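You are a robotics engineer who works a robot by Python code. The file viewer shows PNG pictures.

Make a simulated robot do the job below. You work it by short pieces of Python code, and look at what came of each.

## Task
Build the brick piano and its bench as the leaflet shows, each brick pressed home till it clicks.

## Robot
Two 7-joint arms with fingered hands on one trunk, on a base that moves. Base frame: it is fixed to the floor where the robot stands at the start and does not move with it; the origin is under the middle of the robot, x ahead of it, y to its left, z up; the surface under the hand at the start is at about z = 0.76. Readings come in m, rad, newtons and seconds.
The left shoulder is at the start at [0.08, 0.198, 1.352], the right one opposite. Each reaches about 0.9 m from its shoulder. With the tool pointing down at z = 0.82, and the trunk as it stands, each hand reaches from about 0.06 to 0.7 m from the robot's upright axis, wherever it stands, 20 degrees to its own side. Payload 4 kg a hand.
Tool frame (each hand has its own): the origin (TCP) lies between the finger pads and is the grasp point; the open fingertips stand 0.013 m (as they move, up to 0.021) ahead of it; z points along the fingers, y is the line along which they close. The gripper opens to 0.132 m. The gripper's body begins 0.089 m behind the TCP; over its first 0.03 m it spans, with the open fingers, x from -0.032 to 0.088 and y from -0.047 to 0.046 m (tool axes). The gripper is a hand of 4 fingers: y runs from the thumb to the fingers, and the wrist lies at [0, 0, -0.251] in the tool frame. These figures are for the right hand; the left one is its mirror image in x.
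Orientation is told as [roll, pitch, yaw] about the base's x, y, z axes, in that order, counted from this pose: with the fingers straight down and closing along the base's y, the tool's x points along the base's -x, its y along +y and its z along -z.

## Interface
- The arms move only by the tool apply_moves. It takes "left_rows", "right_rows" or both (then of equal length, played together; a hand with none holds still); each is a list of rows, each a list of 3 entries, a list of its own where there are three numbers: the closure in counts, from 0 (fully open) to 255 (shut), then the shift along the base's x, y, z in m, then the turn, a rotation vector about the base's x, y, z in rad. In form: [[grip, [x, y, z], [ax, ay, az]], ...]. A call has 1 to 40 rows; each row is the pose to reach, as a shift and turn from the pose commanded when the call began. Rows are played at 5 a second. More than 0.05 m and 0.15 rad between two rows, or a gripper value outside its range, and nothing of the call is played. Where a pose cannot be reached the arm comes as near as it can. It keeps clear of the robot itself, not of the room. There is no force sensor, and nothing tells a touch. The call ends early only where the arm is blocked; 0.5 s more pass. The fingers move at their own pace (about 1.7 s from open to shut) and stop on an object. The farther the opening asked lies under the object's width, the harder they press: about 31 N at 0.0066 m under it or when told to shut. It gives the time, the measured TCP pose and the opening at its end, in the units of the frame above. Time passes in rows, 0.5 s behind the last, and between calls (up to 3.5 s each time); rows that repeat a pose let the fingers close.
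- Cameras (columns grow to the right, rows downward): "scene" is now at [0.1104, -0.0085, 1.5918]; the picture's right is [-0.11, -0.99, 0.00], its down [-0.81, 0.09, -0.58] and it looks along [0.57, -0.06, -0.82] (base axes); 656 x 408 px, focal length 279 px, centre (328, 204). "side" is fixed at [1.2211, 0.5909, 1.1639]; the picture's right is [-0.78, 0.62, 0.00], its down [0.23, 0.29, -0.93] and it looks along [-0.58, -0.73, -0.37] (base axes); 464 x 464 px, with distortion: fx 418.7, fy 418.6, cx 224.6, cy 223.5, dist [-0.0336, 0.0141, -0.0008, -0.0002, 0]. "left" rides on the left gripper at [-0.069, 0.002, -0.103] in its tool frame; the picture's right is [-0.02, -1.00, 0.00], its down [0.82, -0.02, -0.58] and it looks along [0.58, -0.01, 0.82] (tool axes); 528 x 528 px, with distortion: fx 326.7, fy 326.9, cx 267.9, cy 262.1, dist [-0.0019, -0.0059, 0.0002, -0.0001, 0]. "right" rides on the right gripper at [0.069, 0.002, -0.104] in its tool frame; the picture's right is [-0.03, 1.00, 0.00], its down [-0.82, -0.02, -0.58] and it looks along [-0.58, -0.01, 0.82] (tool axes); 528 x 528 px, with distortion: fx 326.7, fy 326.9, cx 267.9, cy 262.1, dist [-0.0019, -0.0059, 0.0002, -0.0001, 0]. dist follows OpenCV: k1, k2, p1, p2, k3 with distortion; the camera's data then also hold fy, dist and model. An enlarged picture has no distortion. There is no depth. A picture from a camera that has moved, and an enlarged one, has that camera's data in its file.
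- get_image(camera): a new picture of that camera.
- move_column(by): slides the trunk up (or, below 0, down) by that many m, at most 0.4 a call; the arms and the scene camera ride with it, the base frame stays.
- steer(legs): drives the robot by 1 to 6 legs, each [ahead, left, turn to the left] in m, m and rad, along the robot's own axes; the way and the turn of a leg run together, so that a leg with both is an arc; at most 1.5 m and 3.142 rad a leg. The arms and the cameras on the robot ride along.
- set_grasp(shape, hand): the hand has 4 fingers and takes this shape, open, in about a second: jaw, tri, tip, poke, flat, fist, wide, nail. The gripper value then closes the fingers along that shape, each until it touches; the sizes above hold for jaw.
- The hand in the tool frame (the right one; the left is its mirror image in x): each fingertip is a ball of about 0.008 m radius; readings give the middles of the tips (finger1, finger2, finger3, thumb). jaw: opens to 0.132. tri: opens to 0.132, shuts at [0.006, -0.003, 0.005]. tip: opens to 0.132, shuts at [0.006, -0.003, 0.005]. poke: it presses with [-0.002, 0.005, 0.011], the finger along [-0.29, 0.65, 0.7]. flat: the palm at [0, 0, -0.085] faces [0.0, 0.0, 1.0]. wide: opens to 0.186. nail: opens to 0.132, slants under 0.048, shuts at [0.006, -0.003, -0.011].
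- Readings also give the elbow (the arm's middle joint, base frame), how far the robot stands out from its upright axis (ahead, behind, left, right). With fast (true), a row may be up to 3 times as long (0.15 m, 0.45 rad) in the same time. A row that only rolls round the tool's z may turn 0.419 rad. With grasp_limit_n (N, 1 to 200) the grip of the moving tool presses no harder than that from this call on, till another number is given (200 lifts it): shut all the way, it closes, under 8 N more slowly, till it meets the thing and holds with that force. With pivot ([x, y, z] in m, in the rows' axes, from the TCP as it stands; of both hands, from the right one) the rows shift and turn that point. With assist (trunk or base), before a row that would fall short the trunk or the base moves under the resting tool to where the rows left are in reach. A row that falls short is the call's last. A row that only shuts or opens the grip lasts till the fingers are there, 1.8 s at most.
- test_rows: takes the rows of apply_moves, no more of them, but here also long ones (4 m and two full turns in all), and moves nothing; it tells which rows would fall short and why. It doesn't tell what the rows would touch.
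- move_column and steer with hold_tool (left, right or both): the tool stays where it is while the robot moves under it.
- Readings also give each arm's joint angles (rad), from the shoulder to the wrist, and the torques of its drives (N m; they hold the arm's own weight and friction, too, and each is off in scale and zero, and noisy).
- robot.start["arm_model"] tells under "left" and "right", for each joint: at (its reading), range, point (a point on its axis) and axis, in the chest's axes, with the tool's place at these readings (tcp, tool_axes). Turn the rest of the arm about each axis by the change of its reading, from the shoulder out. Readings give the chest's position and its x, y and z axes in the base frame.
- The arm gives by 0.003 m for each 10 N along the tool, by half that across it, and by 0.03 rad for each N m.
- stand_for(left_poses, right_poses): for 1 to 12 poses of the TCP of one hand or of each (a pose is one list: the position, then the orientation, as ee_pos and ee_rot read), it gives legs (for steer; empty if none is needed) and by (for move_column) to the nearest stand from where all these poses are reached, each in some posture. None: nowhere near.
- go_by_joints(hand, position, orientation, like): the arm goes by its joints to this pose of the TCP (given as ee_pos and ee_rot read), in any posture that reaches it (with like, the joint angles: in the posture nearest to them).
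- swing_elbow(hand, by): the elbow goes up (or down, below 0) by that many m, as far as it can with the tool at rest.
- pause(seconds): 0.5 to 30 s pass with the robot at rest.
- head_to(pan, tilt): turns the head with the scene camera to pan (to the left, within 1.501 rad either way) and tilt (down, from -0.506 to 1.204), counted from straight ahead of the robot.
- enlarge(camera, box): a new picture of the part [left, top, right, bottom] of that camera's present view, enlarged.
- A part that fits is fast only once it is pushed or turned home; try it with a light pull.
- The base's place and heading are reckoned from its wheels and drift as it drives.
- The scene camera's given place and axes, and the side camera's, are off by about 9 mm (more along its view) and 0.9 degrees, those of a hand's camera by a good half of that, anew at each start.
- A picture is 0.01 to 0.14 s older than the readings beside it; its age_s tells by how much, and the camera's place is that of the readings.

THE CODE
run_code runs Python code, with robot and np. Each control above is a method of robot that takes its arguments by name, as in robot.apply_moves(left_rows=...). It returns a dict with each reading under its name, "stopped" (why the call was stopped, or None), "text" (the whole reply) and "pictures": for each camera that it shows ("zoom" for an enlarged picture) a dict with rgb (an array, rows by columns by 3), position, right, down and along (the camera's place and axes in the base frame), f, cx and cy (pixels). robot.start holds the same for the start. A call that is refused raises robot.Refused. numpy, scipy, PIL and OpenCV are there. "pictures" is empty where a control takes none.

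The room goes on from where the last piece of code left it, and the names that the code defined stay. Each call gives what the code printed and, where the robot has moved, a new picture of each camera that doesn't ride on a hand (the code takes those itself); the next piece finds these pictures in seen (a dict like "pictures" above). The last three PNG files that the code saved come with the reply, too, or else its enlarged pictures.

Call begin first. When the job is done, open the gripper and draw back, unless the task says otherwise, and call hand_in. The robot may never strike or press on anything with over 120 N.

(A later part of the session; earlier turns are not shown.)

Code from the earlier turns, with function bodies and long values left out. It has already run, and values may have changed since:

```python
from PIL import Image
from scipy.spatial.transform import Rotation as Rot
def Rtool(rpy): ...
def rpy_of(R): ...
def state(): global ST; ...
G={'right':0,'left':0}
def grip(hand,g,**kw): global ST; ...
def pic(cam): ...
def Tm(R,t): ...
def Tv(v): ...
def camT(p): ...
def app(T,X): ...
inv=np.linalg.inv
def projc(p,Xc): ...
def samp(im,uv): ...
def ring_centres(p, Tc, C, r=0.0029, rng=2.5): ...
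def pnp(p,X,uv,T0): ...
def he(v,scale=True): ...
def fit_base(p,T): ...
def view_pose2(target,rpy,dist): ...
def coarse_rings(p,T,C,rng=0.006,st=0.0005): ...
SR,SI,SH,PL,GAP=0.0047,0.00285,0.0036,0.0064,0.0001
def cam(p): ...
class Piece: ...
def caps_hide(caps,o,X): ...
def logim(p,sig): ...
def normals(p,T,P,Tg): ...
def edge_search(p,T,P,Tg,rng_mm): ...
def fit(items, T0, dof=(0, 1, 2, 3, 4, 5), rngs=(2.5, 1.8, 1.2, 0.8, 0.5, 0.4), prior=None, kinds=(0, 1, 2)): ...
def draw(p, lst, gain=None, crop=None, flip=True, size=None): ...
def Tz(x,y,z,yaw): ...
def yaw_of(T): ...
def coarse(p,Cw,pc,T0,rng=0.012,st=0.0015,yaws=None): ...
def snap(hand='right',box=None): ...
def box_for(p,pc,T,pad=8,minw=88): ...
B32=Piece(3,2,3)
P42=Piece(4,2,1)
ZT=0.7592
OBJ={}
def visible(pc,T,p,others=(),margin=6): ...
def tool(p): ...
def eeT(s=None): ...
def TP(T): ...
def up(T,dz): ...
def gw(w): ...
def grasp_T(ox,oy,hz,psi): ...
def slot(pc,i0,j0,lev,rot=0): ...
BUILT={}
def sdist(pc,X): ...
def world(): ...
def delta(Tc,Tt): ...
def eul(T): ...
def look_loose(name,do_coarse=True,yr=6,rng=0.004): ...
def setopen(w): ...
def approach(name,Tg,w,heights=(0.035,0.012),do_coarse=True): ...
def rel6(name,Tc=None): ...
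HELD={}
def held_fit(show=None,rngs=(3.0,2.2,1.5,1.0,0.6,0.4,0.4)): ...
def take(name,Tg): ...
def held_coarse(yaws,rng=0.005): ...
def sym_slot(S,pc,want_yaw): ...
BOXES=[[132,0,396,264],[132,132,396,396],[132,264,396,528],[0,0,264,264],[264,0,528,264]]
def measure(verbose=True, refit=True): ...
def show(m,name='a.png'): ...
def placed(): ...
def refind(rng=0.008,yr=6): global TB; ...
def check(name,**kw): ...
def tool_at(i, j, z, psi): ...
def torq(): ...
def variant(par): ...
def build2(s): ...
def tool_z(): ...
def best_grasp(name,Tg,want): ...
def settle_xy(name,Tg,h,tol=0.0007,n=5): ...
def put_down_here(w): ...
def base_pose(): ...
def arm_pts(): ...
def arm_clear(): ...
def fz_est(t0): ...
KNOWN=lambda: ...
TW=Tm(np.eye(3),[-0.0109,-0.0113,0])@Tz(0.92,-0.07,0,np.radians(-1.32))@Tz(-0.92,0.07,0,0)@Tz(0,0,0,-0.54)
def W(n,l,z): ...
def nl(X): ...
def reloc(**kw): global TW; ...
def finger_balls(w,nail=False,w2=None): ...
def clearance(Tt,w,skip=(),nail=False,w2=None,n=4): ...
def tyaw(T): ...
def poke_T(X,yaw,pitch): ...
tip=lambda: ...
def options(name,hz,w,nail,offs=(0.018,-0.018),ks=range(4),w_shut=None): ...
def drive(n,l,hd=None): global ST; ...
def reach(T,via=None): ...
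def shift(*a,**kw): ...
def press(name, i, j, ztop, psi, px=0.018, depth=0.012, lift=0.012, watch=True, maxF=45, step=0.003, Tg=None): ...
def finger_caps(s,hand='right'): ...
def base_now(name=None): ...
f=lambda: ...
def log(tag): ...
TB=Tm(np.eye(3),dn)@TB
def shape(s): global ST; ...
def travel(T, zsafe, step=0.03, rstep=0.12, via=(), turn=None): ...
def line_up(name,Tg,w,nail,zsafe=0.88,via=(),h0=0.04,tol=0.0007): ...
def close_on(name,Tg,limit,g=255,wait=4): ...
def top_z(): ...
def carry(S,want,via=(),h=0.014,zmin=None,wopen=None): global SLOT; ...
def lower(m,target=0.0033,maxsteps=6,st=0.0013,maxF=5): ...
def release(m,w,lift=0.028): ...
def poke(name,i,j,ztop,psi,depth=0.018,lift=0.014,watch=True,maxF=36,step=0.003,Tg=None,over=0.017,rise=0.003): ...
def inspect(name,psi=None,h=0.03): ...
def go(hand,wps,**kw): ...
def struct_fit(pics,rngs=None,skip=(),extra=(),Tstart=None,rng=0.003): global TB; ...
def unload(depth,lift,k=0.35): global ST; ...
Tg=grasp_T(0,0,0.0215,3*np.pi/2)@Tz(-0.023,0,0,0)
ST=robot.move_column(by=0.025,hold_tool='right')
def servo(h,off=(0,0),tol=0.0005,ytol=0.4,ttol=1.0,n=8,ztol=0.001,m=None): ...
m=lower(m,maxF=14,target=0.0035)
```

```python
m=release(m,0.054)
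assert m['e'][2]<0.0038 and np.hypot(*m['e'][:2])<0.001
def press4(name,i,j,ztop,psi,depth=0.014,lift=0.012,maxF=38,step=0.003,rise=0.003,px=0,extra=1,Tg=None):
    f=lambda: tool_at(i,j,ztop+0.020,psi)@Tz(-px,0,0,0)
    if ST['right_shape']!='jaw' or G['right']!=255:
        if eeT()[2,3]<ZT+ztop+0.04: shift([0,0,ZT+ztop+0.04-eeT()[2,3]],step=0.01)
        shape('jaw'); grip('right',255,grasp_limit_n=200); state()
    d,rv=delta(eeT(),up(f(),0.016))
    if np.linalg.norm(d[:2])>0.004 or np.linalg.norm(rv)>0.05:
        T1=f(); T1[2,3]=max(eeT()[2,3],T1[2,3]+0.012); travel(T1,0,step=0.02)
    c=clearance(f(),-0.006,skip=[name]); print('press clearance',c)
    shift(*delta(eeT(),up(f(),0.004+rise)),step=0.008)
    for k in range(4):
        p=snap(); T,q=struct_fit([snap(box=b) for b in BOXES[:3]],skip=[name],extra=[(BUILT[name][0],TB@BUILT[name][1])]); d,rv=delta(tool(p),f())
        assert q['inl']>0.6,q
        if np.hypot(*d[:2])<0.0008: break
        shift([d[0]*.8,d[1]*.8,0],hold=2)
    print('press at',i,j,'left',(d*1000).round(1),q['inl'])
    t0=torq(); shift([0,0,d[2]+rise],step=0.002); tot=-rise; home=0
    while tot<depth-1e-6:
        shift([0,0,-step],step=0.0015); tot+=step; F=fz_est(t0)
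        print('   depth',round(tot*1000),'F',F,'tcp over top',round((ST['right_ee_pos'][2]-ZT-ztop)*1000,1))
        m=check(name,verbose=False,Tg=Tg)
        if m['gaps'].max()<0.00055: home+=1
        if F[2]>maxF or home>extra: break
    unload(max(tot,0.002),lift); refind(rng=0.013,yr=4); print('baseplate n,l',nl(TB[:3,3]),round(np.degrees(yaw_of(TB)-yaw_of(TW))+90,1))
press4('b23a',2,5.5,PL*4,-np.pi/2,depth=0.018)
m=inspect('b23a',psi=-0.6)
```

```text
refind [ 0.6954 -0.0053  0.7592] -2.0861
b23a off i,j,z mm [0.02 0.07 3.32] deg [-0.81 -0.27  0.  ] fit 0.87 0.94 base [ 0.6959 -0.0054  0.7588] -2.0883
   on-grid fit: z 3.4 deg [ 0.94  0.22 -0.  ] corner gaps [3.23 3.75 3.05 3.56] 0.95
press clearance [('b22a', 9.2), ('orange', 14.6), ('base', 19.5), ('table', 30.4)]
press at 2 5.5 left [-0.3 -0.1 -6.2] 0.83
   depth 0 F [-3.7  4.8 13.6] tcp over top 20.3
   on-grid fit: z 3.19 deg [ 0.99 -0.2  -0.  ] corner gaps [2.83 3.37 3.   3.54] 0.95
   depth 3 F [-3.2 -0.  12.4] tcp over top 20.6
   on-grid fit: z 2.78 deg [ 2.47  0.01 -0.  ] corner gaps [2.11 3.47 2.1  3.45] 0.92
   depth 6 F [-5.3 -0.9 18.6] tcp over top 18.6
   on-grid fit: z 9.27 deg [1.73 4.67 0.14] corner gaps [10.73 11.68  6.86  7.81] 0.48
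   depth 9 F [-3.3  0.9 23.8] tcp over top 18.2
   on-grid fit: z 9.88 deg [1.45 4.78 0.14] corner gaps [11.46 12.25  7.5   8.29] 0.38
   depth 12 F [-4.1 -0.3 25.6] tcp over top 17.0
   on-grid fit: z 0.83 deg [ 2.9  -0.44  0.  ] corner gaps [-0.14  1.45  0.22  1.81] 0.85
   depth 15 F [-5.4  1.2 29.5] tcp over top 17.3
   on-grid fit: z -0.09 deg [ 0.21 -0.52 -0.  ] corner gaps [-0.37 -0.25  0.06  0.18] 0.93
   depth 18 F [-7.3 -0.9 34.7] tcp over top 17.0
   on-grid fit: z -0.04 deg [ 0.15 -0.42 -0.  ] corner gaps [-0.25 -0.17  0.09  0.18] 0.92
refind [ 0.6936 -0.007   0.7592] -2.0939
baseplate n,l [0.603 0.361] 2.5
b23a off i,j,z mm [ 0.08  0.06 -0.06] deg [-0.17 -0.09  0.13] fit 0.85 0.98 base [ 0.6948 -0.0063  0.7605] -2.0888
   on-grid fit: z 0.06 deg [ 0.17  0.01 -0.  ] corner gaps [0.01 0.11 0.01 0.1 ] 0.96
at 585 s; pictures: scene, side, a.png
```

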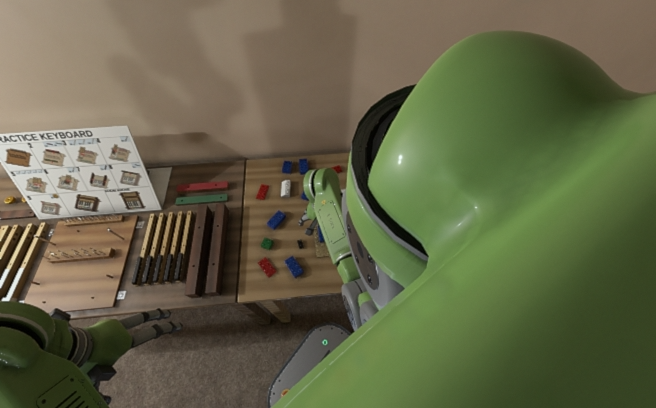

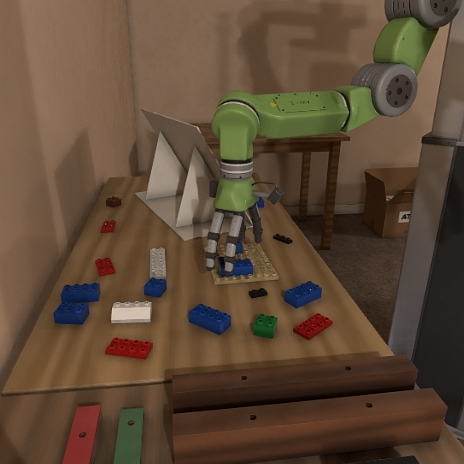

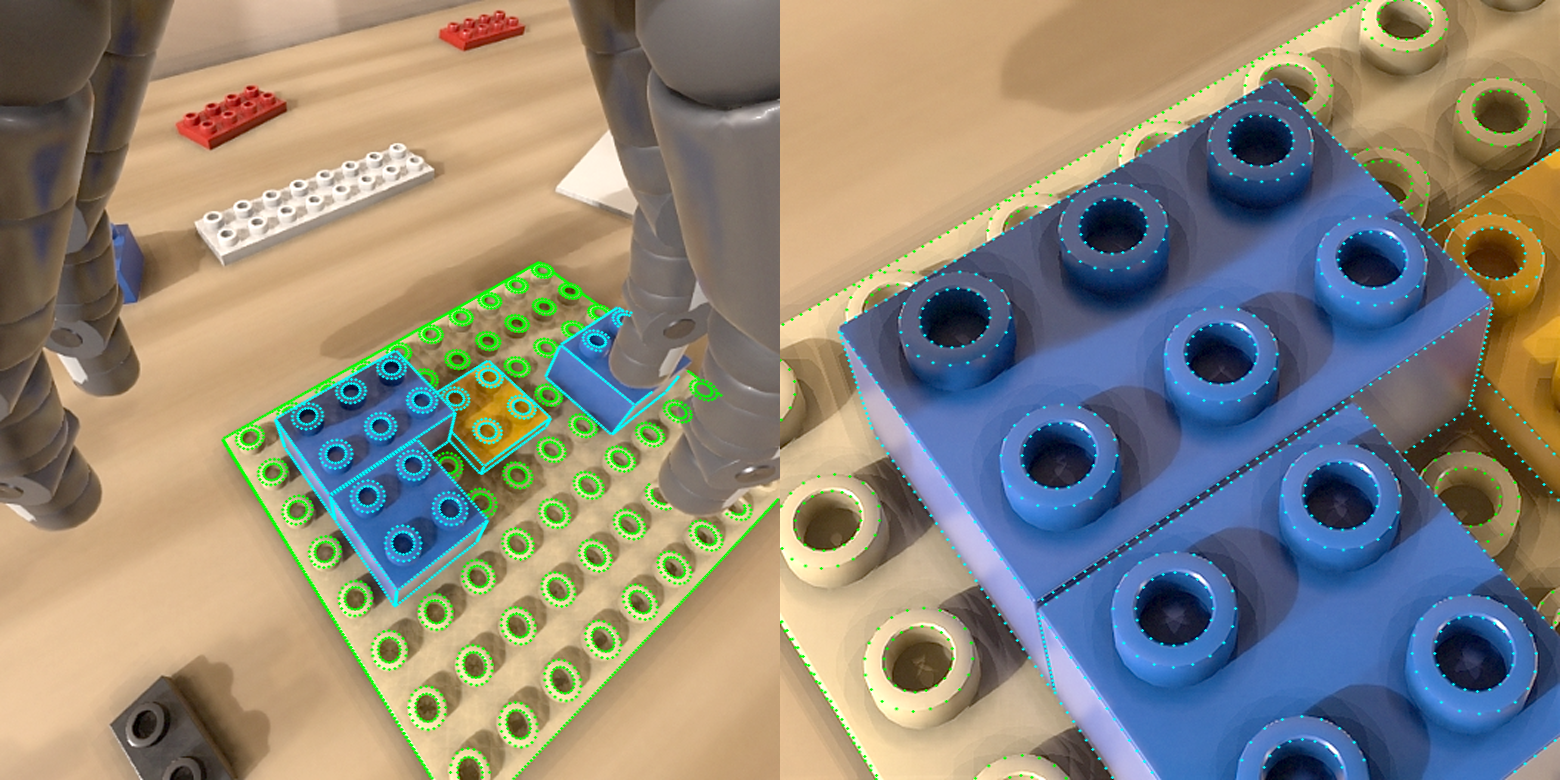

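```python
def at_table(n,l,deg): return TW@Tz(n,l,ZT,np.radians(deg))
def mc(T,w,skip,nail=False,w2=None): return min([(v,k) for k,v in clearance(T,w,skip=skip,nail=nail,w2=w2) if k!='table'])
pc,T0=OBJ['b23b']; print(nl(T0[:3,3]),np.degrees(yaw_of(T0)-yaw_of(TW)))
for n,l in [(0.89,0.55),(0.89,0.57),(0.885,0.57),(0.89,0.585),(0.885,0.60),(0.895,0.60),(0.87,0.57)]:
  for dg in (168.5,150):
    T=at_table(n,l,dg); out=[]
    for k in (1,3):
        Tt=T@grasp_T(0,0,0.0215,k*np.pi/2)@Tz(-0.023,0,0,0); out.append((tyaw(Tt),mc(Tt,0.056,['b23b']),mc(Tt,0.048,['b23b'],w2=0.008)))
    print(n,l,dg,out)
```

```text
[0.912 0.526] 168.49775228071422
0.89 0.55 168.5 [(-101.5, (-6.5, 'slope'), (4.9, 'slope')), (78.5, (6.3, 'wall'), (11.1, 'slope'))]
0.89 0.55 150 [(-120.0, (-10.7, 'slope'), (-0.6, 'slope')), (60.0, (0.4, 'wall'), (6.7, 'wall'))]
0.89 0.57 168.5 [(-101.5, (-5.7, 'slope'), (6.0, 'slope')), (78.5, (6.3, 'wall'), (15.2, 'wall'))]
0.89 0.57 150 [(-120.0, (2.0, 'slope'), (1.9, 'slope')), (60.0, (0.4, 'wall'), (6.7, 'wall'))]
0.885 0.57 168.5 [(-101.5, (-7.4, 'slope'), (2.9, 'slope')), (78.5, (9.5, 'red3'), (17.7, 'red3'))]
0.885 0.57 150 [(-120.0, (1.8, 'slope'), (-0.6, 'slope')), (60.0, (5.4, 'wall'), (11.7, 'wall'))]
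0.89 0.585 168.5 [(-101.5, (1.7, 'slope'), (8.2, 'slope')), (78.5, (6.3, 'wall'), (14.8, 'red3'))]
0.89 0.585 150 [(-120.0, (12.7, 'red3'), (7.5, 'slope')), (60.0, (0.4, 'wall'), (6.7, 'wall'))]
0.885 0.6 168.5 [(-101.5, (6.5, 'red3'), (9.0, 'red3')), (78.5, (6.5, 'red3'), (8.9, 'red3'))]
0.885 0.6 150 [(-120.0, (6.0, 'red3'), (8.5, 'red3')), (60.0, (5.4, 'wall'), (10.7, 'red3'))]
0.895 0.6 168.5 [(-101.5, (10.5, 'wall'), (12.2, 'wall')), (78.5, (1.3, 'wall'), (10.2, 'wall'))]
0.895 0.6 150 [(-120.0, (11.7, 'red3'), (15.0, 'red3')), (60.0, (-4.6, 'wall'), (1.7, 'wall'))]
0.87 0.57 168.5 [(-101.5, (-9.3, 'slope'), (-6.3, 'slope')), (78.5, (-0.6, 'red3'), (11.7, 'red3'))]
0.87 0.57 150 [(-120.0, (1.1, 'slope'), (-6.4, 'slope')), (60.0, (4.9, 'red3'), (7.7, 'red3'))]
at 585 s; pictures: none, as the robot has not moved
```

```python
def tip(): return (eeT()[:3,:3]@np.array([-0.0012,0.0007,0.0154])).tolist()
def slide(name,local,moves,yawdeg=0,pitch=-0.17,via=()):
    pc,T=OBJ[name]; yw=yaw_of(TW)+np.radians(yawdeg); X=lambda T: app(T,[*local,pc.h+0.0112])
    shape('jaw'); grip('right',gw(0.07))
    travel(up(poke_T(X(T),yw,pitch),0.04),0.85,via=via); arm_clear(); print(clearance(eeT(),0.07))
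    p,z,T=look_loose(name); Tw=tool(p); shape('poke'); state()
    shift(delta(Tw,up(poke_T(X(T),yw,pitch),0.009))[0],step=0.01)
    for k in range(3):
        p,z,T=look_loose(name,False); d,_=delta(tool(p),poke_T(X(T),yw,pitch))
        if np.hypot(*d[:2])<0.001: break
        shift([d[0]*.8,d[1]*.8,0],hold=2)
    shift([0,0,d[2]+0.003],step=0.003); shift([0,0,-0.004],step=0.002); arm_clear()
    for dn,dl,dp in moves:
        v=TW[:3,:3]@[dn,dl,0]; shift(v,Rot.from_euler('z',yw).apply([0,dp,0]),step=0.004,rstep=0.02,pivot=tip()); T=Tm(np.eye(3),v)@T; arm_clear()
    OBJ[name][1]=T; shift([0,0,0.04],step=0.006); shape('jaw'); state()
    p,z,T=look_loose(name,yr=40,rng=0.01); print('now at',nl(T[:3,3]),round(np.degrees(yaw_of(T)-yaw_of(TW)),1))
    Image.fromarray(draw(p,[(pc_,inv(cam(p))@T_,(255,255,0)) for k,(pc_,T_) in world().items()],size=900)).save('r.png')
travel(Tm(Rtool([0,0,yaw_of(TW)]),W(0.70,0.42,0.87)),0.87)
drive(0.215,0.43); state(); reloc(showit=False)
ST=robot.move_column(by=1.34-ST['chest position'][2],hold_tool='right'); print(ST['chest position'])
T=OBJ['b23b'][1]; loc=min([(0.008,0),(-0.008,0)],key=lambda q:nl(app(T,[*q,0]))[0])
slide('b23b',loc,[(-0.012,0.012,0.06),(-0.016,0.026,0.06)])
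for k in (1,3):
    Tt=OBJ['b23b'][1]@grasp_T(0,0,0.0215,k*np.pi/2)@Tz(-0.023,0,0,0); print(k,tyaw(Tt),mc(Tt,0.056,['b23b']),mc(Tt,0.048,['b23b'],w2=0.008))
```

```text
base at [0.214 0.435] 0.241 stopped None
reloc mm [ 2.4 -0.5  0. ] deg 0.39 {'n': 3857, 'inl': 0.27, 'med': 0.273} ['red2', 'b24a', 'b23b', 'slope', 'b22b', 'white']
[0.4076, 0.2619, 1.3531]
arm axis to leaflet 0.245 seg 3 pts(n,l,z) [[0.413, 0.356, 1.353], [0.447, 0.369, 1.189], [0.572, 0.417, 1.082], [0.858, 0.528, 1.083]]
[('wall', 27.9), ('b24a', 34.1), ('b23b', 45.0), ('table', 55.3)]
b23b [ 1.045  -0.0329  0.7594] 2.3766 {'n': 525, 'inl': 0.96, 'med': 0.065}
b23b [ 1.0447 -0.0337  0.7595] 2.3741 {'n': 250, 'inl': 0.66, 'med': 0.1}
arm axis to leaflet 0.245 seg 3 pts(n,l,z) [[0.412, 0.357, 1.354], [0.454, 0.373, 1.192], [0.574, 0.419, 1.078], [0.859, 0.529, 1.044]]
arm axis to leaflet 0.25 seg 3 pts(n,l,z) [[0.412, 0.357, 1.353], [0.458, 0.376, 1.193], [0.58, 0.425, 1.083], [0.863, 0.539, 1.046]]
arm axis to leaflet 0.262 seg 3 pts(n,l,z) [[0.412, 0.357, 1.353], [0.465, 0.381, 1.196], [0.588, 0.438, 1.09], [0.863, 0.566, 1.047]]
b23b [1.041  0.0119 0.7597] 2.372 {'n': 476, 'inl': 0.82, 'med': 0.077}
now at [0.884 0.562] 168.0
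1 -102.0 (-10.2, 'slope') (1.5, 'slope')
3 78.0 (12.0, 'red3') (19.2, 'slope')
at 610 s; pictures: scene, side, r.png
```

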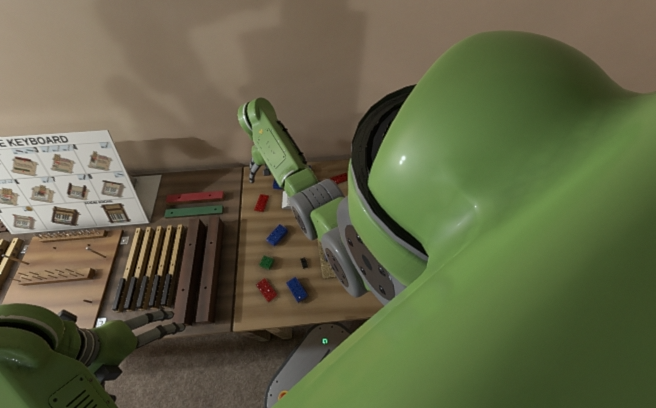

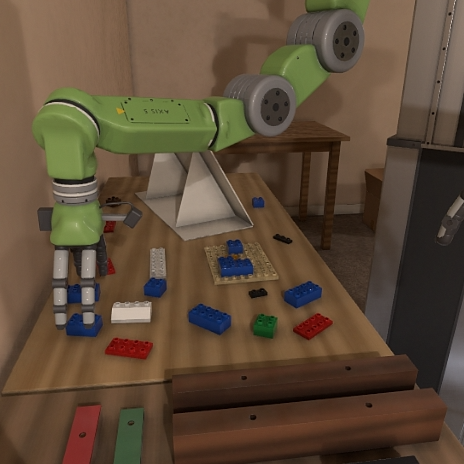

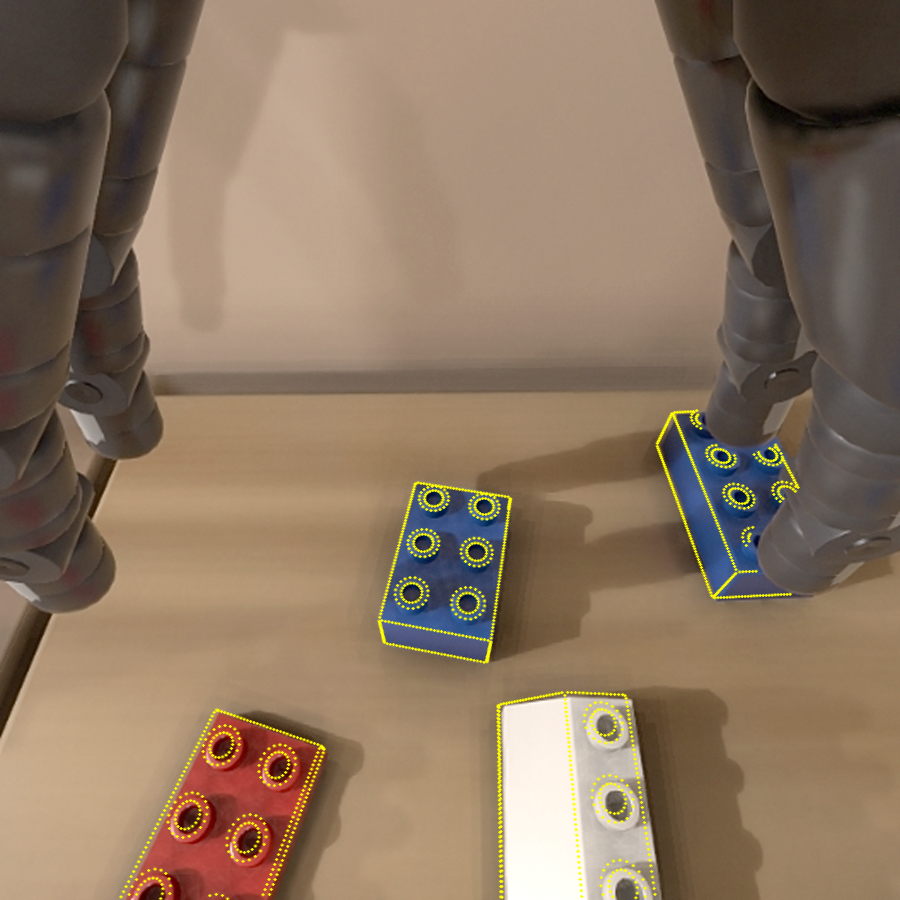

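```python
Tg=grasp_T(0,0,0.0215,3*np.pi/2)@Tz(-0.023,0,0,0)
setopen(0.056)
travel(Tm(Rtool([0,0,yaw_of(TW)+1.36]),W(0.85,0.57,0.85)),0.85)
line_up('b23b',Tg,0.056,False,zsafe=0.84)
close_on('b23b',Tg,10)
```

```text
b23b [1.0407 0.0127 0.7598] 2.37 {'n': 483, 'inl': 0.96, 'med': 0.036}
b23b [1.0414 0.0128 0.7595] 2.3685 {'n': 483, 'inl': 0.84, 'med': 0.073}
arm axis to leaflet 0.275 seg 2 pts(n,l,z) [[0.412, 0.357, 1.352], [0.482, 0.39, 1.203], [0.616, 0.453, 1.117], [0.887, 0.581, 1.051]]
clearance [('table', 6.6), ('red3', 11.4), ('wall', 12.1), ('slope', 20.3)]
b23b [1.0405 0.014  0.7597] 2.3707 {'n': 483, 'inl': 0.89, 'med': 0.042}
b23b [1.041  0.0129 0.7596] 2.3686 {'n': 483, 'inl': 0.98, 'med': 0.036}
left [-0.6  0.2  0.3] [-2. -1. -1.]
b23b [1.0406 0.013  0.7598] 2.3696 {'n': 483, 'inl': 0.93, 'med': 0.035}
at grasp [-0.3  0.  -0.6]
shut 0.0277 [[0.0191, 0.0294, 0.0049], [-0.018, 0.0043, 0.0048], [-0.0185, -0.0071, 0.0045], [0.0184, -0.03, 0.0054]]
held: tool in piece mm [ -0.29 -23.07  21.04] deg [ -0.49   0.32 -90.16] {'n': 455, 'inl': 0.98, 'med': 0.023} w 0.0277
held: tool in piece mm [ -0.28 -23.04  21.14] deg [ -0.5    0.25 -90.16] {'n': 455, 'inl': 0.97, 'med': 0.019} w 0.0277
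held: tool in piece mm [ -0.27 -23.03  21.17] deg [ -0.43   0.25 -90.13] {'n': 455, 'inl': 0.98, 'med': 0.023} w 0.0277
held: tool in piece mm [ -0.27 -23.03  21.17] deg [ -0.44   0.27 -90.12] {'n': 455, 'inl': 0.97, 'med': 0.019} w 0.0277
held: tool in piece mm [ -0.27 -23.03  21.16] deg [ -0.44   0.29 -90.12] {'n': 455, 'inl': 0.97, 'med': 0.02} w 0.0277
underside over table mm 13.7
at 632 s; pictures: scene, side, a.png
```

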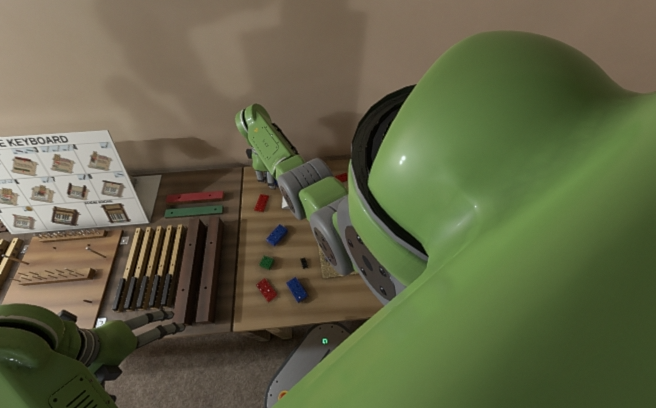

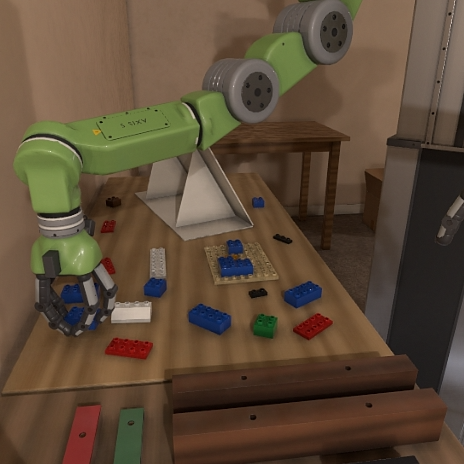

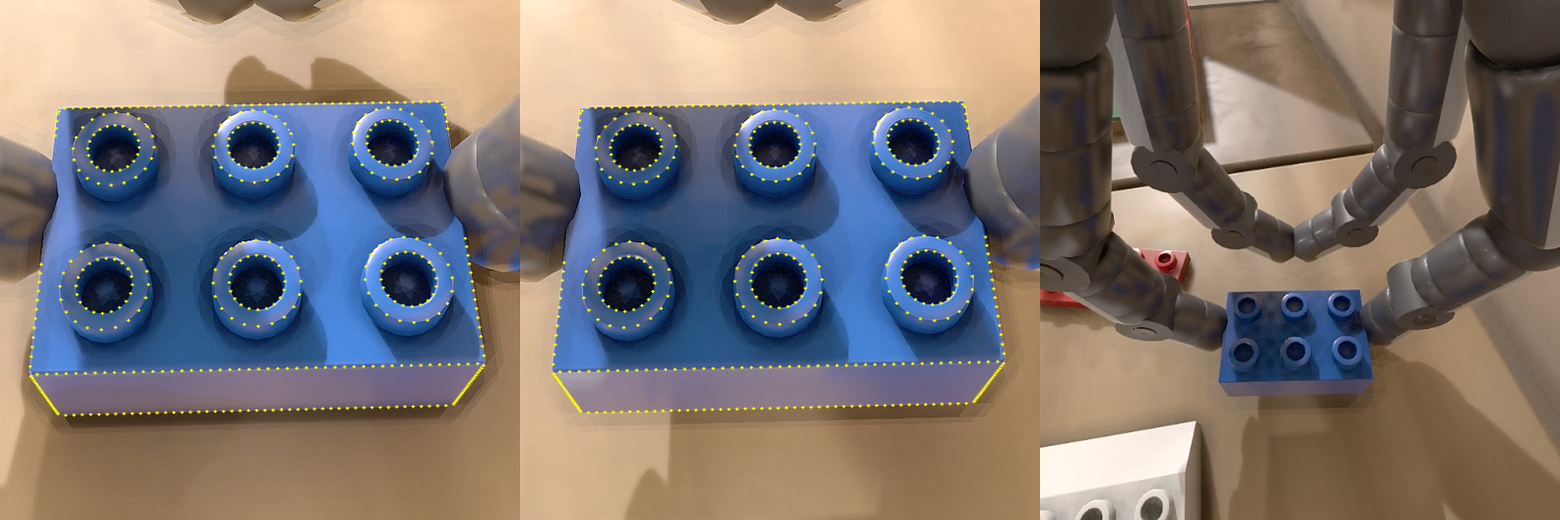

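```python
def to_build():
    global ST
    travel(Tm(Rtool([0,0,yaw_of(TW)]),W(0.78,0.39,max(0.85,top_z()+0.06))),0,step=0.02,rstep=0.09)
    drive(0.125,0.43); state()
    if HELD: held_fit()
    reloc(showit=False); ST=robot.move_column(by=1.415-ST['chest position'][2],hold_tool='right')
shift([0,0,0.035],step=0.008); shift(TW[:3,:3]@[-0.05,-0.02,0.01],step=0.015)
to_build()
m=carry(slot(B32,6,5,0),0,wopen=0.052,h=0.028)
```

```text
base at [0.126 0.427] 0.242 stopped None
held: tool in piece mm [ -0.24 -23.01  21.22] deg [ -0.32   0.35 -90.1 ] {'n': 454, 'inl': 0.91, 'med': 0.029} w 0.0277
reloc mm [-2.5  0.8  0. ] deg -0.36 {'n': 3200, 'inl': 0.44, 'med': 0.17} ['red2', 'b24a', 'b22b', 'white', 'base', 'orange', 'b22c', 'b23a']
place yaw 2.7
held: tool in piece mm [ -1.08 -23.03  21.08] deg [  0.45   0.31 -90.19] {'n': 452, 'inl': 0.94, 'med': 0.024} w 0.0277
refind [ 0.6967 -0.0068  0.7592] -2.0883
off i,j,z mm [-0.01 -3.12 35.93] deg [ 0.06 -0.54  0.14] fit 0.84 0.93 base [ 0.6965 -0.007   0.7591] -2.0898 tcp-in-piece [ -1.1 -23.   21.1]
clearance held [('orange', 3.3), ('base', 4.2), ('b23a', 10.5), ('b22c', 14.1)] open [('orange', 3.3), ('base', 4.1), ('b23a', 8.0), ('table', 14.8)]
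off i,j,z mm [ 0.6   0.69 28.51] deg [ 0.07 -0.07  0.08] fit 0.85 0.95 base [ 0.6978 -0.0064  0.7588] -2.09 tcp-in-piece [ -1.1 -23.   21.1]
at 647 s; pictures: scene, side, a.png
```

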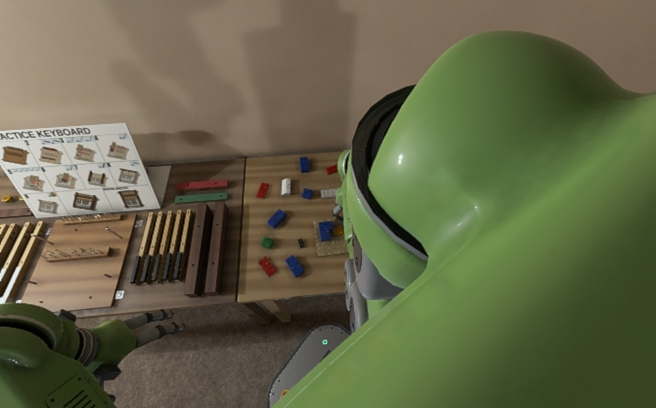

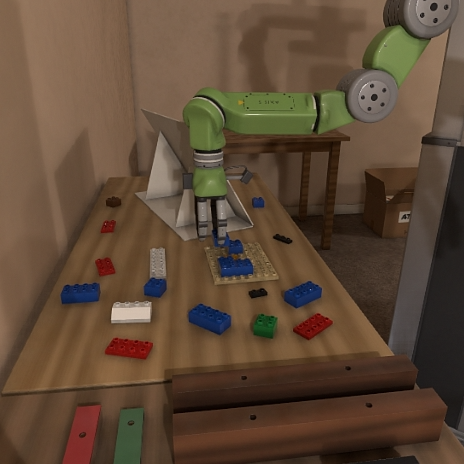

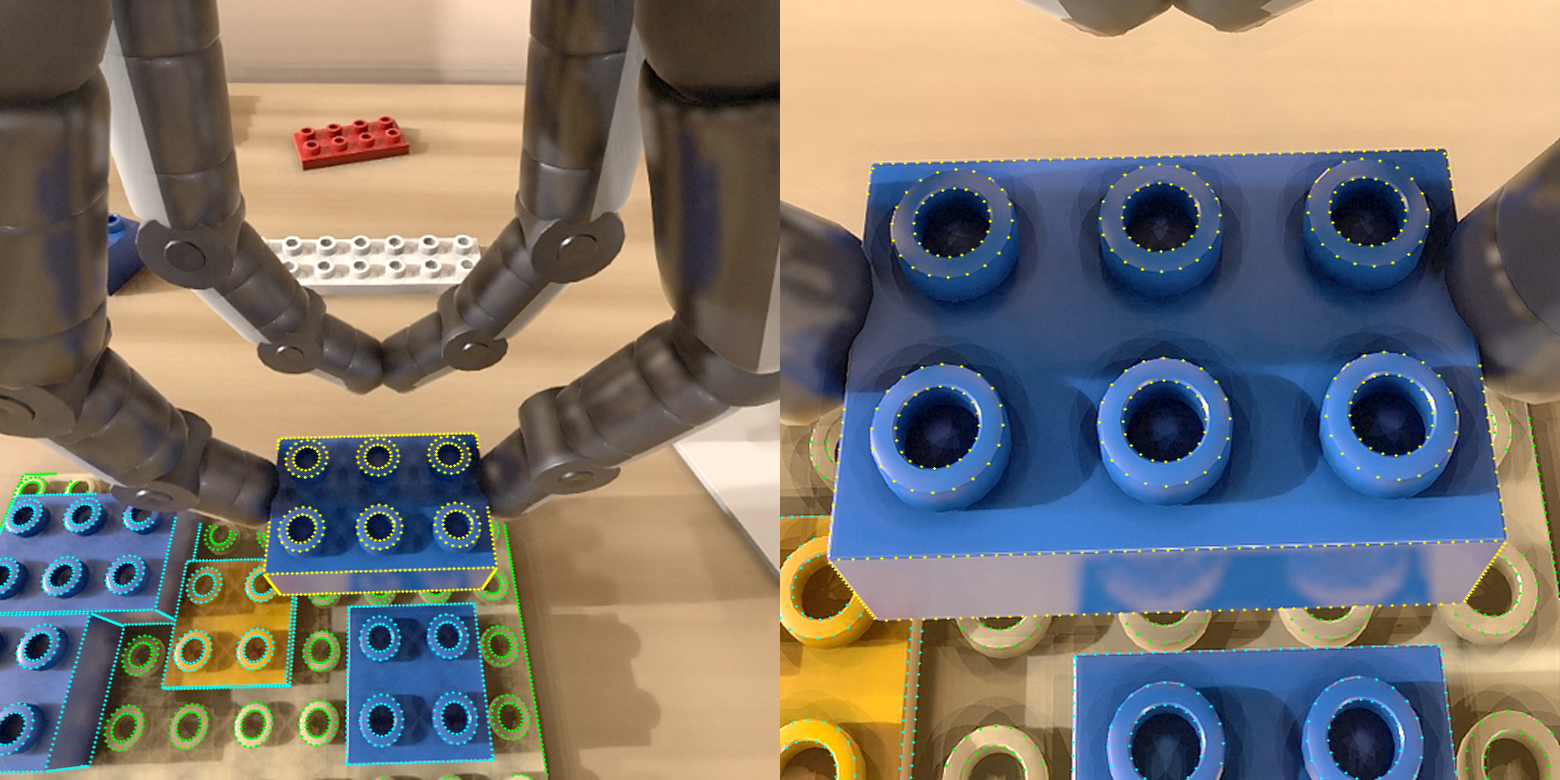

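```python
print(ST['left_ee_pos'],nl(np.array(ST['left_ee_pos'])))
m=servo(0.022,(0.0015,0.0025),tol=0.001,ztol=0.002,m=m)
m=servo(0.010,(0.0015,0.002),tol=0.001,ztol=0.002,m=m)
m=servo(0.0056,(0.001,0.001),tol=0.001,m=m)
m=servo(0.0054,(0,0),tol=0.0006,m=m,n=5)
m=lower(m,maxF=14,target=0.0035)
assert m['e'][2]<0.0037
m=release(m,0.053)
assert m['e'][2]<0.0038 and np.hypot(*m['e'][:2])<0.001
```

```text
[0.6496, 0.5182, 1.0434] [0.283 0.78 ]
off i,j,z mm [ 0.72  2.71 21.52] deg [-0.01 -0.08  0.13] fit 0.87 0.94 base [ 0.6968 -0.0065  0.7595] -2.0886 tcp-in-piece [ -1.1 -23.   21.1]
off i,j,z mm [0.69 2.32 9.44] deg [0.05 0.02 0.09] fit 0.87 0.95 base [ 0.6965 -0.0051  0.7597] -2.0884 tcp-in-piece [ -0.8 -23.   21.1]
off i,j,z mm [1.68 2.32 5.82] deg [ 0.09 -0.1   0.1 ] fit 0.87 0.94 base [ 0.6967 -0.0071  0.7604] -2.0898 tcp-in-piece [ -0.8 -23.   21.1]
off i,j,z mm [1.2  1.05 6.26] deg [ 0.18 -0.07  0.11] fit 0.84 0.96 base [ 0.6972 -0.0063  0.7598] -2.0881 tcp-in-piece [ -0.8 -23.   21.1]
off i,j,z mm [-0.3   0.08  5.54] deg [ 0.07 -0.13  0.09] fit 0.85 0.96 base [ 0.6963 -0.0065  0.7596] -2.0889 tcp-in-piece [ -0.8 -23.   21.1]
off i,j,z mm [ 0.06 -0.11  4.32] deg [ 0.1  -0.16  0.08] fit 0.87 0.97 base [ 0.6957 -0.007   0.7594] -2.0892 tcp-in-piece [ -0.8 -23.   21.1]
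   cmd 1.3 F [0.  1.6 1.9]
off i,j,z mm [0.02 0.05 3.52] deg [-0.89 -0.16  0.01] fit 0.86 0.96 base [ 0.6966 -0.007   0.7589] -2.0928 tcp-in-piece [ -0.7 -23.   21.3]
   cmd 2.6 F [-1.5 -1.1  0.6]
off i,j,z mm [0.03 0.03 3.32] deg [-0.63  0.06 -0.  ] fit 0.86 0.97 base [ 0.6966 -0.007   0.7589] -2.0923 tcp-in-piece [ -0.8 -23.   20.8]
   cmd 3.9 F [0.5 0.4 2.6]
refind [ 0.6956 -0.008   0.7592] -2.088
b23b off i,j,z mm [-0.03  0.06  3.38] deg [-0.55  0.27  0.02] fit 0.86 0.96 base [ 0.6961 -0.008   0.7591] -2.0886
   on-grid fit: z 3.44 deg [ 0.66 -0.18  0.  ] corner gaps [3.18 3.54 3.33 3.69] 0.96
at 658 s; pictures: scene, side, a.png
```

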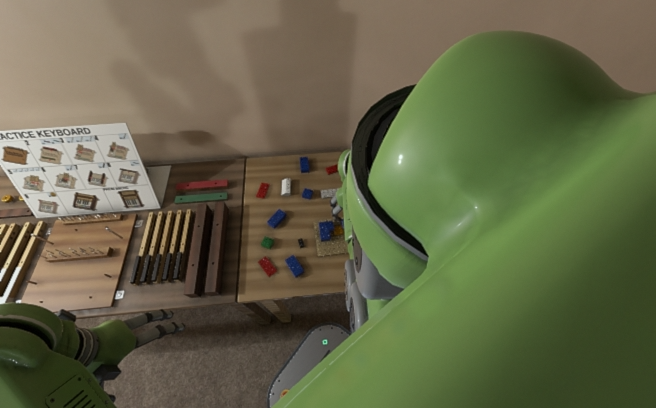

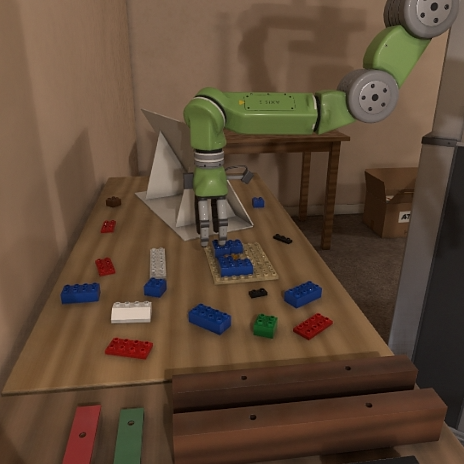

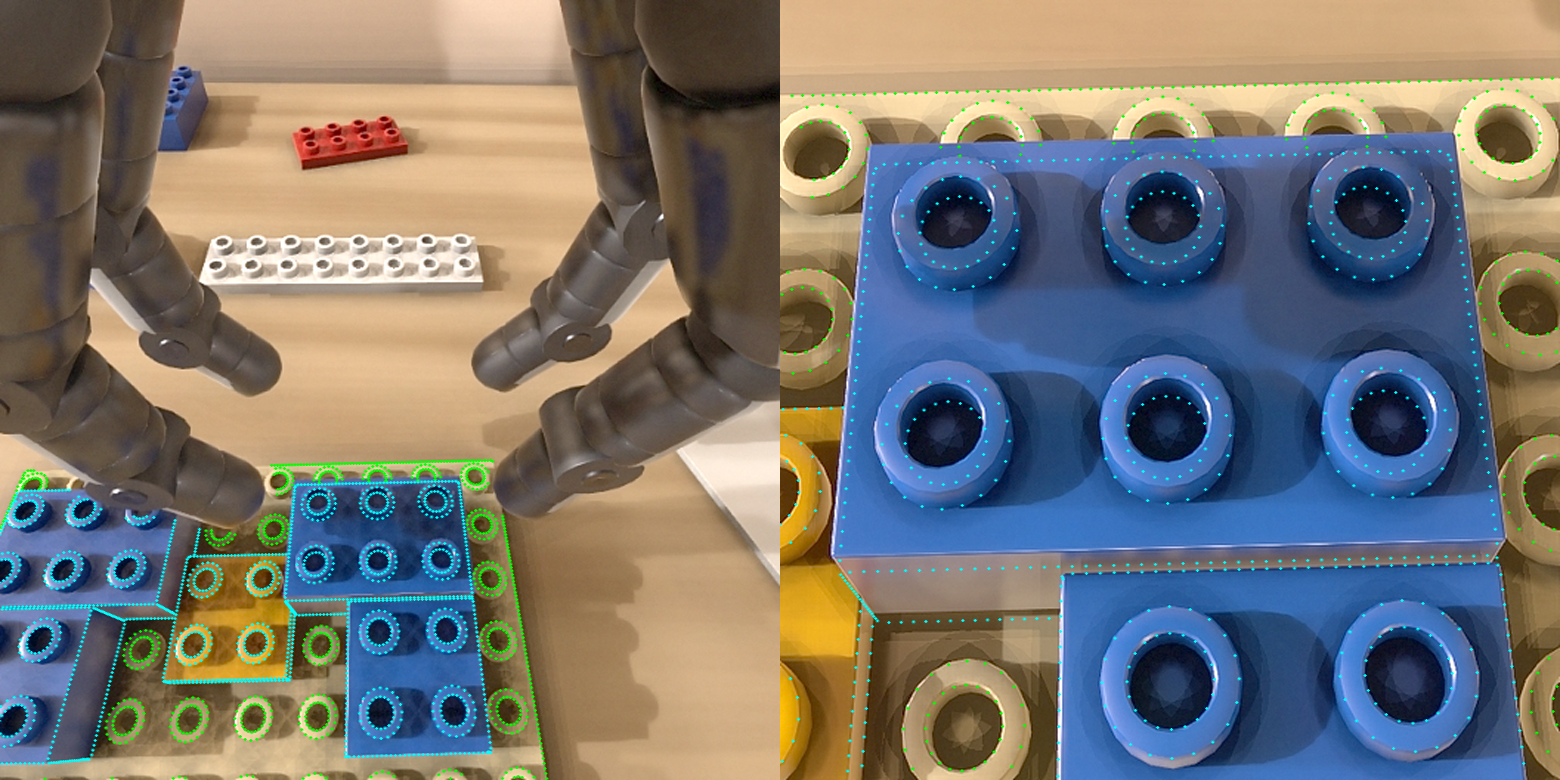

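```python
assert 'b23b' in BUILT and m['e'][2]<0.0038 and np.hypot(*m['e'][:2])<0.001
press4('b23b',7,5.5,PL*4,-np.pi/2,depth=0.018,Tg=Tz(0,0,0.002,0))
m=inspect('b23b',psi=0.5)
```

```text
press clearance [('b22c', 9.2), ('orange', 14.6), ('base', 19.5), ('table', 30.4)]
press at 7 5.5 left [-0.4 -0.2 -8.6] 0.83
   depth 0 F [-0.3 -0.9  2.1] tcp over top 21.6
   on-grid fit: z 3.13 deg [ 1.31 -0.13 -0.  ] corner gaps [2.72 3.44 2.83 3.55] 0.96
   depth 3 F [ 1.  -1.5  4.2] tcp over top 21.3
   on-grid fit: z 2.95 deg [ 1.33  0.03 -0.  ] corner gaps [2.6  3.33 2.57 3.3 ] 0.97
   depth 6 F [ 0.5 -4.3  7.7] tcp over top 19.4
   on-grid fit: z 2.09 deg [ 3.52  0.34 -0.01] corner gaps [1.26 3.2  0.98 2.91] 0.94
   depth 9 F [-1.8  1.2 16.6] tcp over top 18.7
   on-grid fit: z 1.08 deg [ 2.83  0.43 -0.01] corner gaps [0.48 2.04 0.12 1.68] 0.91
   depth 12 F [-5.8  3.2 22.8] tcp over top 18.4
   on-grid fit: z 0.14 deg [ 0.28  0.09 -0.  ] corner gaps [0.11 0.26 0.03 0.18] 0.93
   depth 15 F [-6.6  5.5 30.6] tcp over top 18.1
   on-grid fit: z 0.01 deg [ 0.02 -0.11  0.  ] corner gaps [-0.04 -0.03  0.05  0.06] 0.93
refind [ 0.6952 -0.0069  0.7592] -2.0936
baseplate n,l [0.604 0.362] 2.5
b23b off i,j,z mm [-0.09  0.1  -0.06] deg [ 0.02 -0.17  0.06] fit 0.87 0.97 base [ 0.6971 -0.008   0.7602] -2.0914
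   on-grid fit: z 0.08 deg [ 0.05  0.32 -0.  ] corner gaps [ 0.2   0.22 -0.07 -0.04] 0.97
at 683 s; pictures: scene, side, a.png
```

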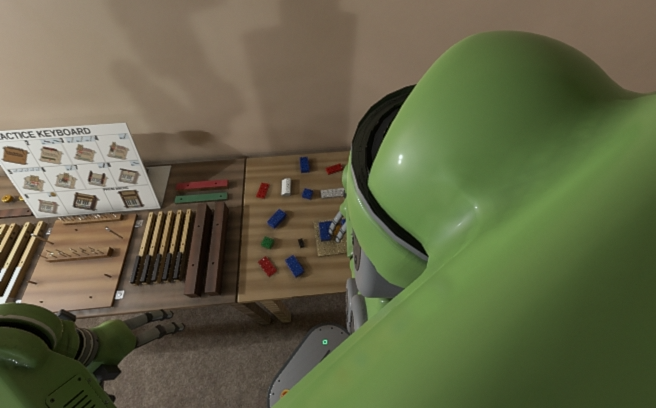

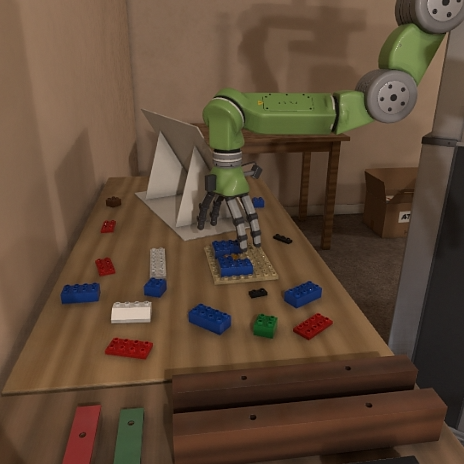

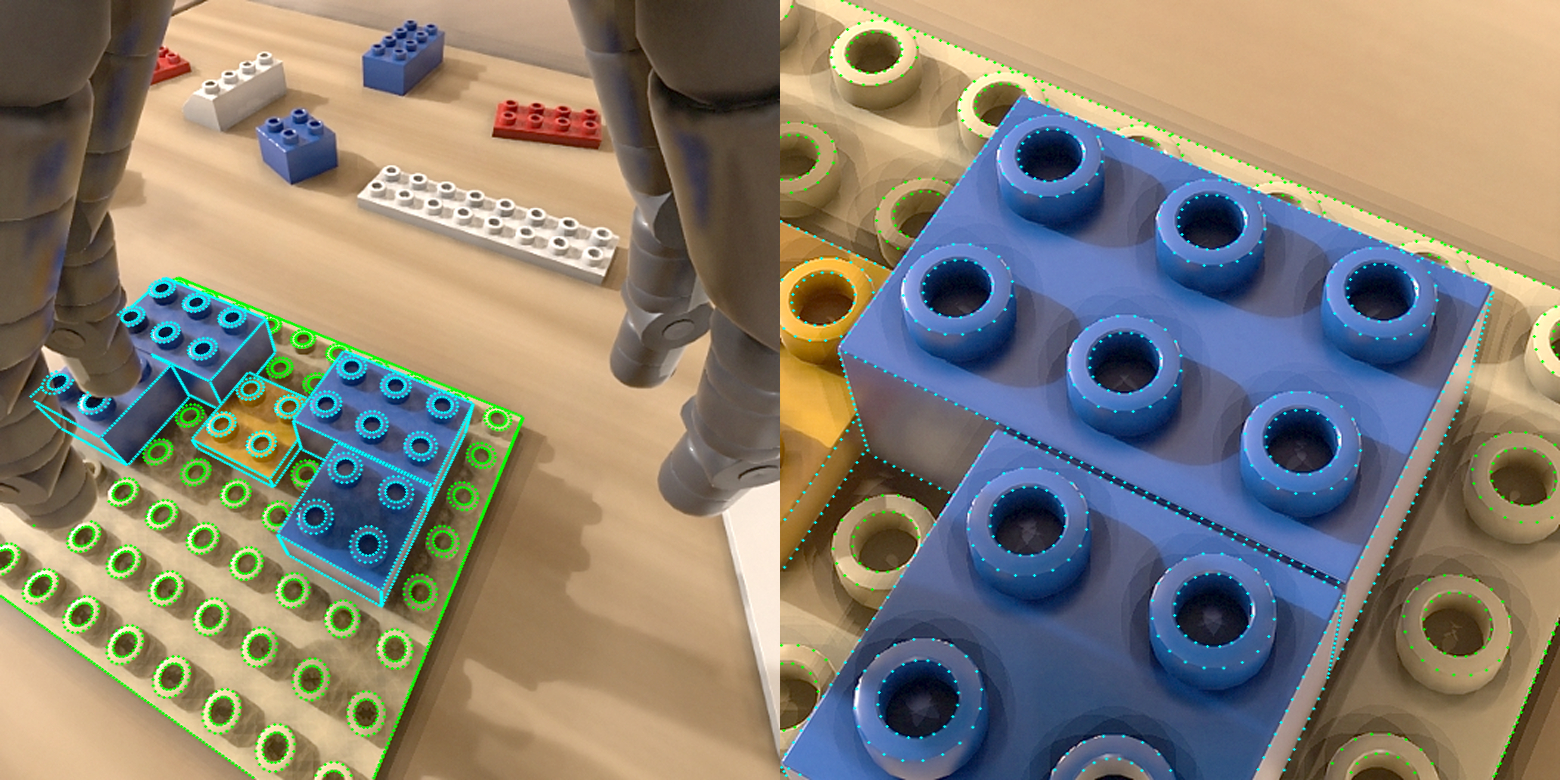

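```python
for nm in ('red4','red3','red2'):
    print(nm,nl(OBJ[nm][1][:3,3])); options(nm,-0.0019,0.041,True,offs=(0,),ks=(0,2))
    for k in (0,2): print(reach(OBJ[nm][1]@grasp_T(0,0,-0.002,k*np.pi/2)))
for S_ in (slot(P42,1,3,3,1),slot(P42,7,3,3,1),slot(P42,3,5,3)):
    Tt=up(TB@S_@grasp_T(0,0,0.0009,0),0.0033); print(tyaw(Tt),clearance(Tt,0.026,nail=True,n=2),clearance(Tt,0.038,nail=True,n=2))
```

```text
red4 [0.519 0.604]
0 0 34.7 [('b24c', -2.2), ('table', -0.0), ('green', 15.2), ('k2', 54.6)] 
2 0 -145.3 [('b24c', -2.2), ('table', -0.0), ('green', 15.2), ('k2', 54.6)] 
every row is in reach
right hand would fall short: row 14, 15, 16, 17, 18, 19, 20, 21 (row 14: joint 7 at its end (1 is at the shoulder); short by 0.007 m and 0.07 rad; another posture of the arm reaches the last pose; with assist the robot looks for a
red3 [0.81  0.622]
0 0 162.3 [('table', -0.0), ('slope', 13.1), ('b24b', 50.1), ('wall', 65.5)] 
2 0 -17.7 [('table', -0.0), ('slope', 13.1), ('b24b', 50.1), ('b22b', 79.8)] 
right hand would fall short: row 15, 16 (row 15: the arm is stretched; short by 0.024 m and 0.14 rad; the last pose is in reach with the trunk moved by -0.2 m; with assist the robot looks for a place from which the rows are in rea
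right hand would fall short: row 8 (row 8: the arm is stretched; short by 0.046 m and 0.105 rad; the last pose is in reach with the trunk moved by -0.2 m; with assist the robot looks for a place from which the rows are in reach)
red2 [0.882 0.347]
0 0 106.6 [('table', -0.0), ('wall', 9.7), ('white', 32.3), ('b24a', 57.6)] 
2 0 -73.4 [('table', -0.0), ('wall', 9.7), ('white', 32.3), ('b24a', 57.6)] 
right hand would fall short: row 8, 9 (row 8: the arm is stretched; short by 0.01 m and 0.035 rad; the last pose is in reach with the trunk moved by -0.2 m; with assist the robot looks for a place from which the rows are in reach)
right hand would fall short: row 12, 13 (row 12: the arm is stretched; short by 0.018 m and 0.122 rad; the last pose is in reach with the trunk moved by -0.2 m; with assist the robot looks for a place from which the rows are in re
2.6 [('b23a', 2.2), ('b22a', 5.1)] [('b23a', 1.6), ('b22a', 9.7)]
2.6 [('b23b', 2.2), ('b22c', 5.1)] [('b23b', 1.6), ('b22c', 9.7)]
-87.4 [('b23a', 5.1), ('b23b', 5.1)] [('b23a', 9.7), ('b23b', 9.7)]
at 683 s; pictures: scene, side
```

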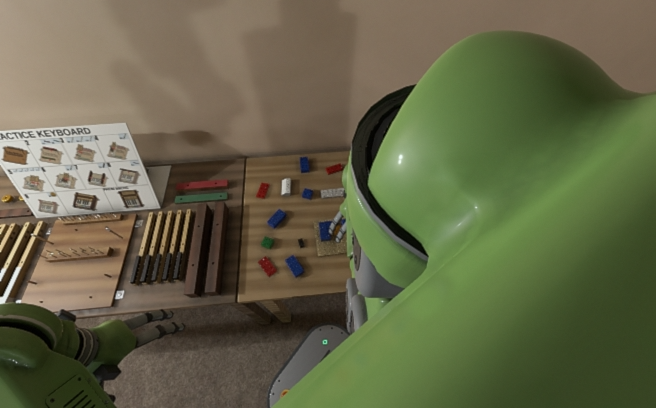

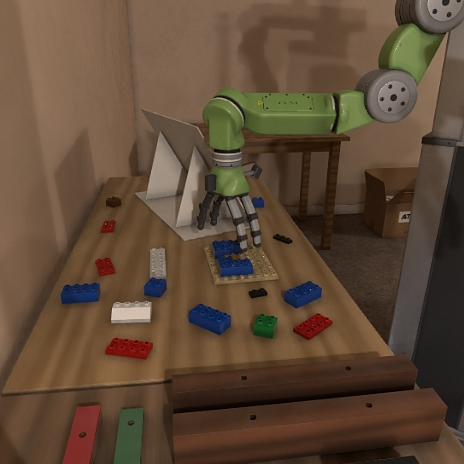

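```python
def trunk(z):
    global ST
    if abs(z-ST['chest position'][2])>0.01: ST=robot.move_column(by=z-ST['chest position'][2],hold_tool='right'); print('chest',ST['chest position'][2],ST['stopped'])
travel(Tm(Rtool([0,0,yaw_of(TW)-0.3]),W(0.72,0.52,0.86)),0.86); trunk(1.29)
Tg=grasp_T(0,0,-0.0017,np.pi); print(reach(OBJ['red3'][1]@Tg))
line_up('red3',Tg,0.041,True,zsafe=0.85)
close_on('red3',Tg,5,wait=5)
```

```text
chest 1.3362 None
every row is in reach
red3 [1.0086 0.1024 0.7592] 2.2687 {'n': 549, 'inl': 0.95, 'med': 0.041}
red3 [1.0097 0.1002 0.7596] 2.2684 {'n': 543, 'inl': 0.59, 'med': 0.116}
arm axis to leaflet 0.315 seg 3 pts(n,l,z) [[0.33, 0.347, 1.335], [0.432, 0.406, 1.215], [0.555, 0.477, 1.118], [0.81, 0.624, 1.029]]
clearance [('table', 0.6), ('slope', 12.8), ('b24b', 51.9), ('b22b', 79.6)]
red3 [1.0086 0.1008 0.7594] 2.2663 {'n': 539, 'inl': 0.56, 'med': 0.123}
red3 [1.01   0.1013 0.7597] 2.2689 {'n': 541, 'inl': 0.73, 'med': 0.095}
red3 [1.0098 0.101  0.76  ] 2.2673 {'n': 540, 'inl': 0.85, 'med': 0.07}
left [-0.3 -0.6 -0.3] [-5.  5. -4.]
red3 [1.0091 0.1015 0.7603] 2.2689 {'n': 539, 'inl': 0.84, 'med': 0.068}
at grasp [-0.9  0.3 -0.5]
shut 0.0277 [[0.0174, 0.0193, -0.0116], [-0.019, 0.0195, -0.0117], [-0.0178, -0.0218, -0.0124], [0.0192, -0.0219, -0.012]]
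held: tool in piece mm [-0.47 -0.21 -0.11] deg [  0.51   0.07 179.74] {'n': 443, 'inl': 0.95, 'med': 0.033} w 0.0277
held: tool in piece mm [-0.33 -0.03  0.93] deg [  0.8    0.55 179.14] {'n': 439, 'inl': 0.95, 'med': 0.029} w 0.0273
held: tool in piece mm [-0.32 -0.02  0.94] deg [  0.86   0.56 179.14] {'n': 440, 'inl': 0.93, 'med': 0.032} w 0.0273
held: tool in piece mm [-0.28 -0.01  1.01] deg [  0.77   0.57 179.14] {'n': 440, 'inl': 0.92, 'med': 0.028} w 0.0273
held: tool in piece mm [-0.28  0.    1.01] deg [  0.77   0.59 179.14] {'n': 440, 'inl': 0.92, 'med': 0.028} w 0.0273
underside over table mm 10.1
at 712 s; pictures: scene, side, a.png
```

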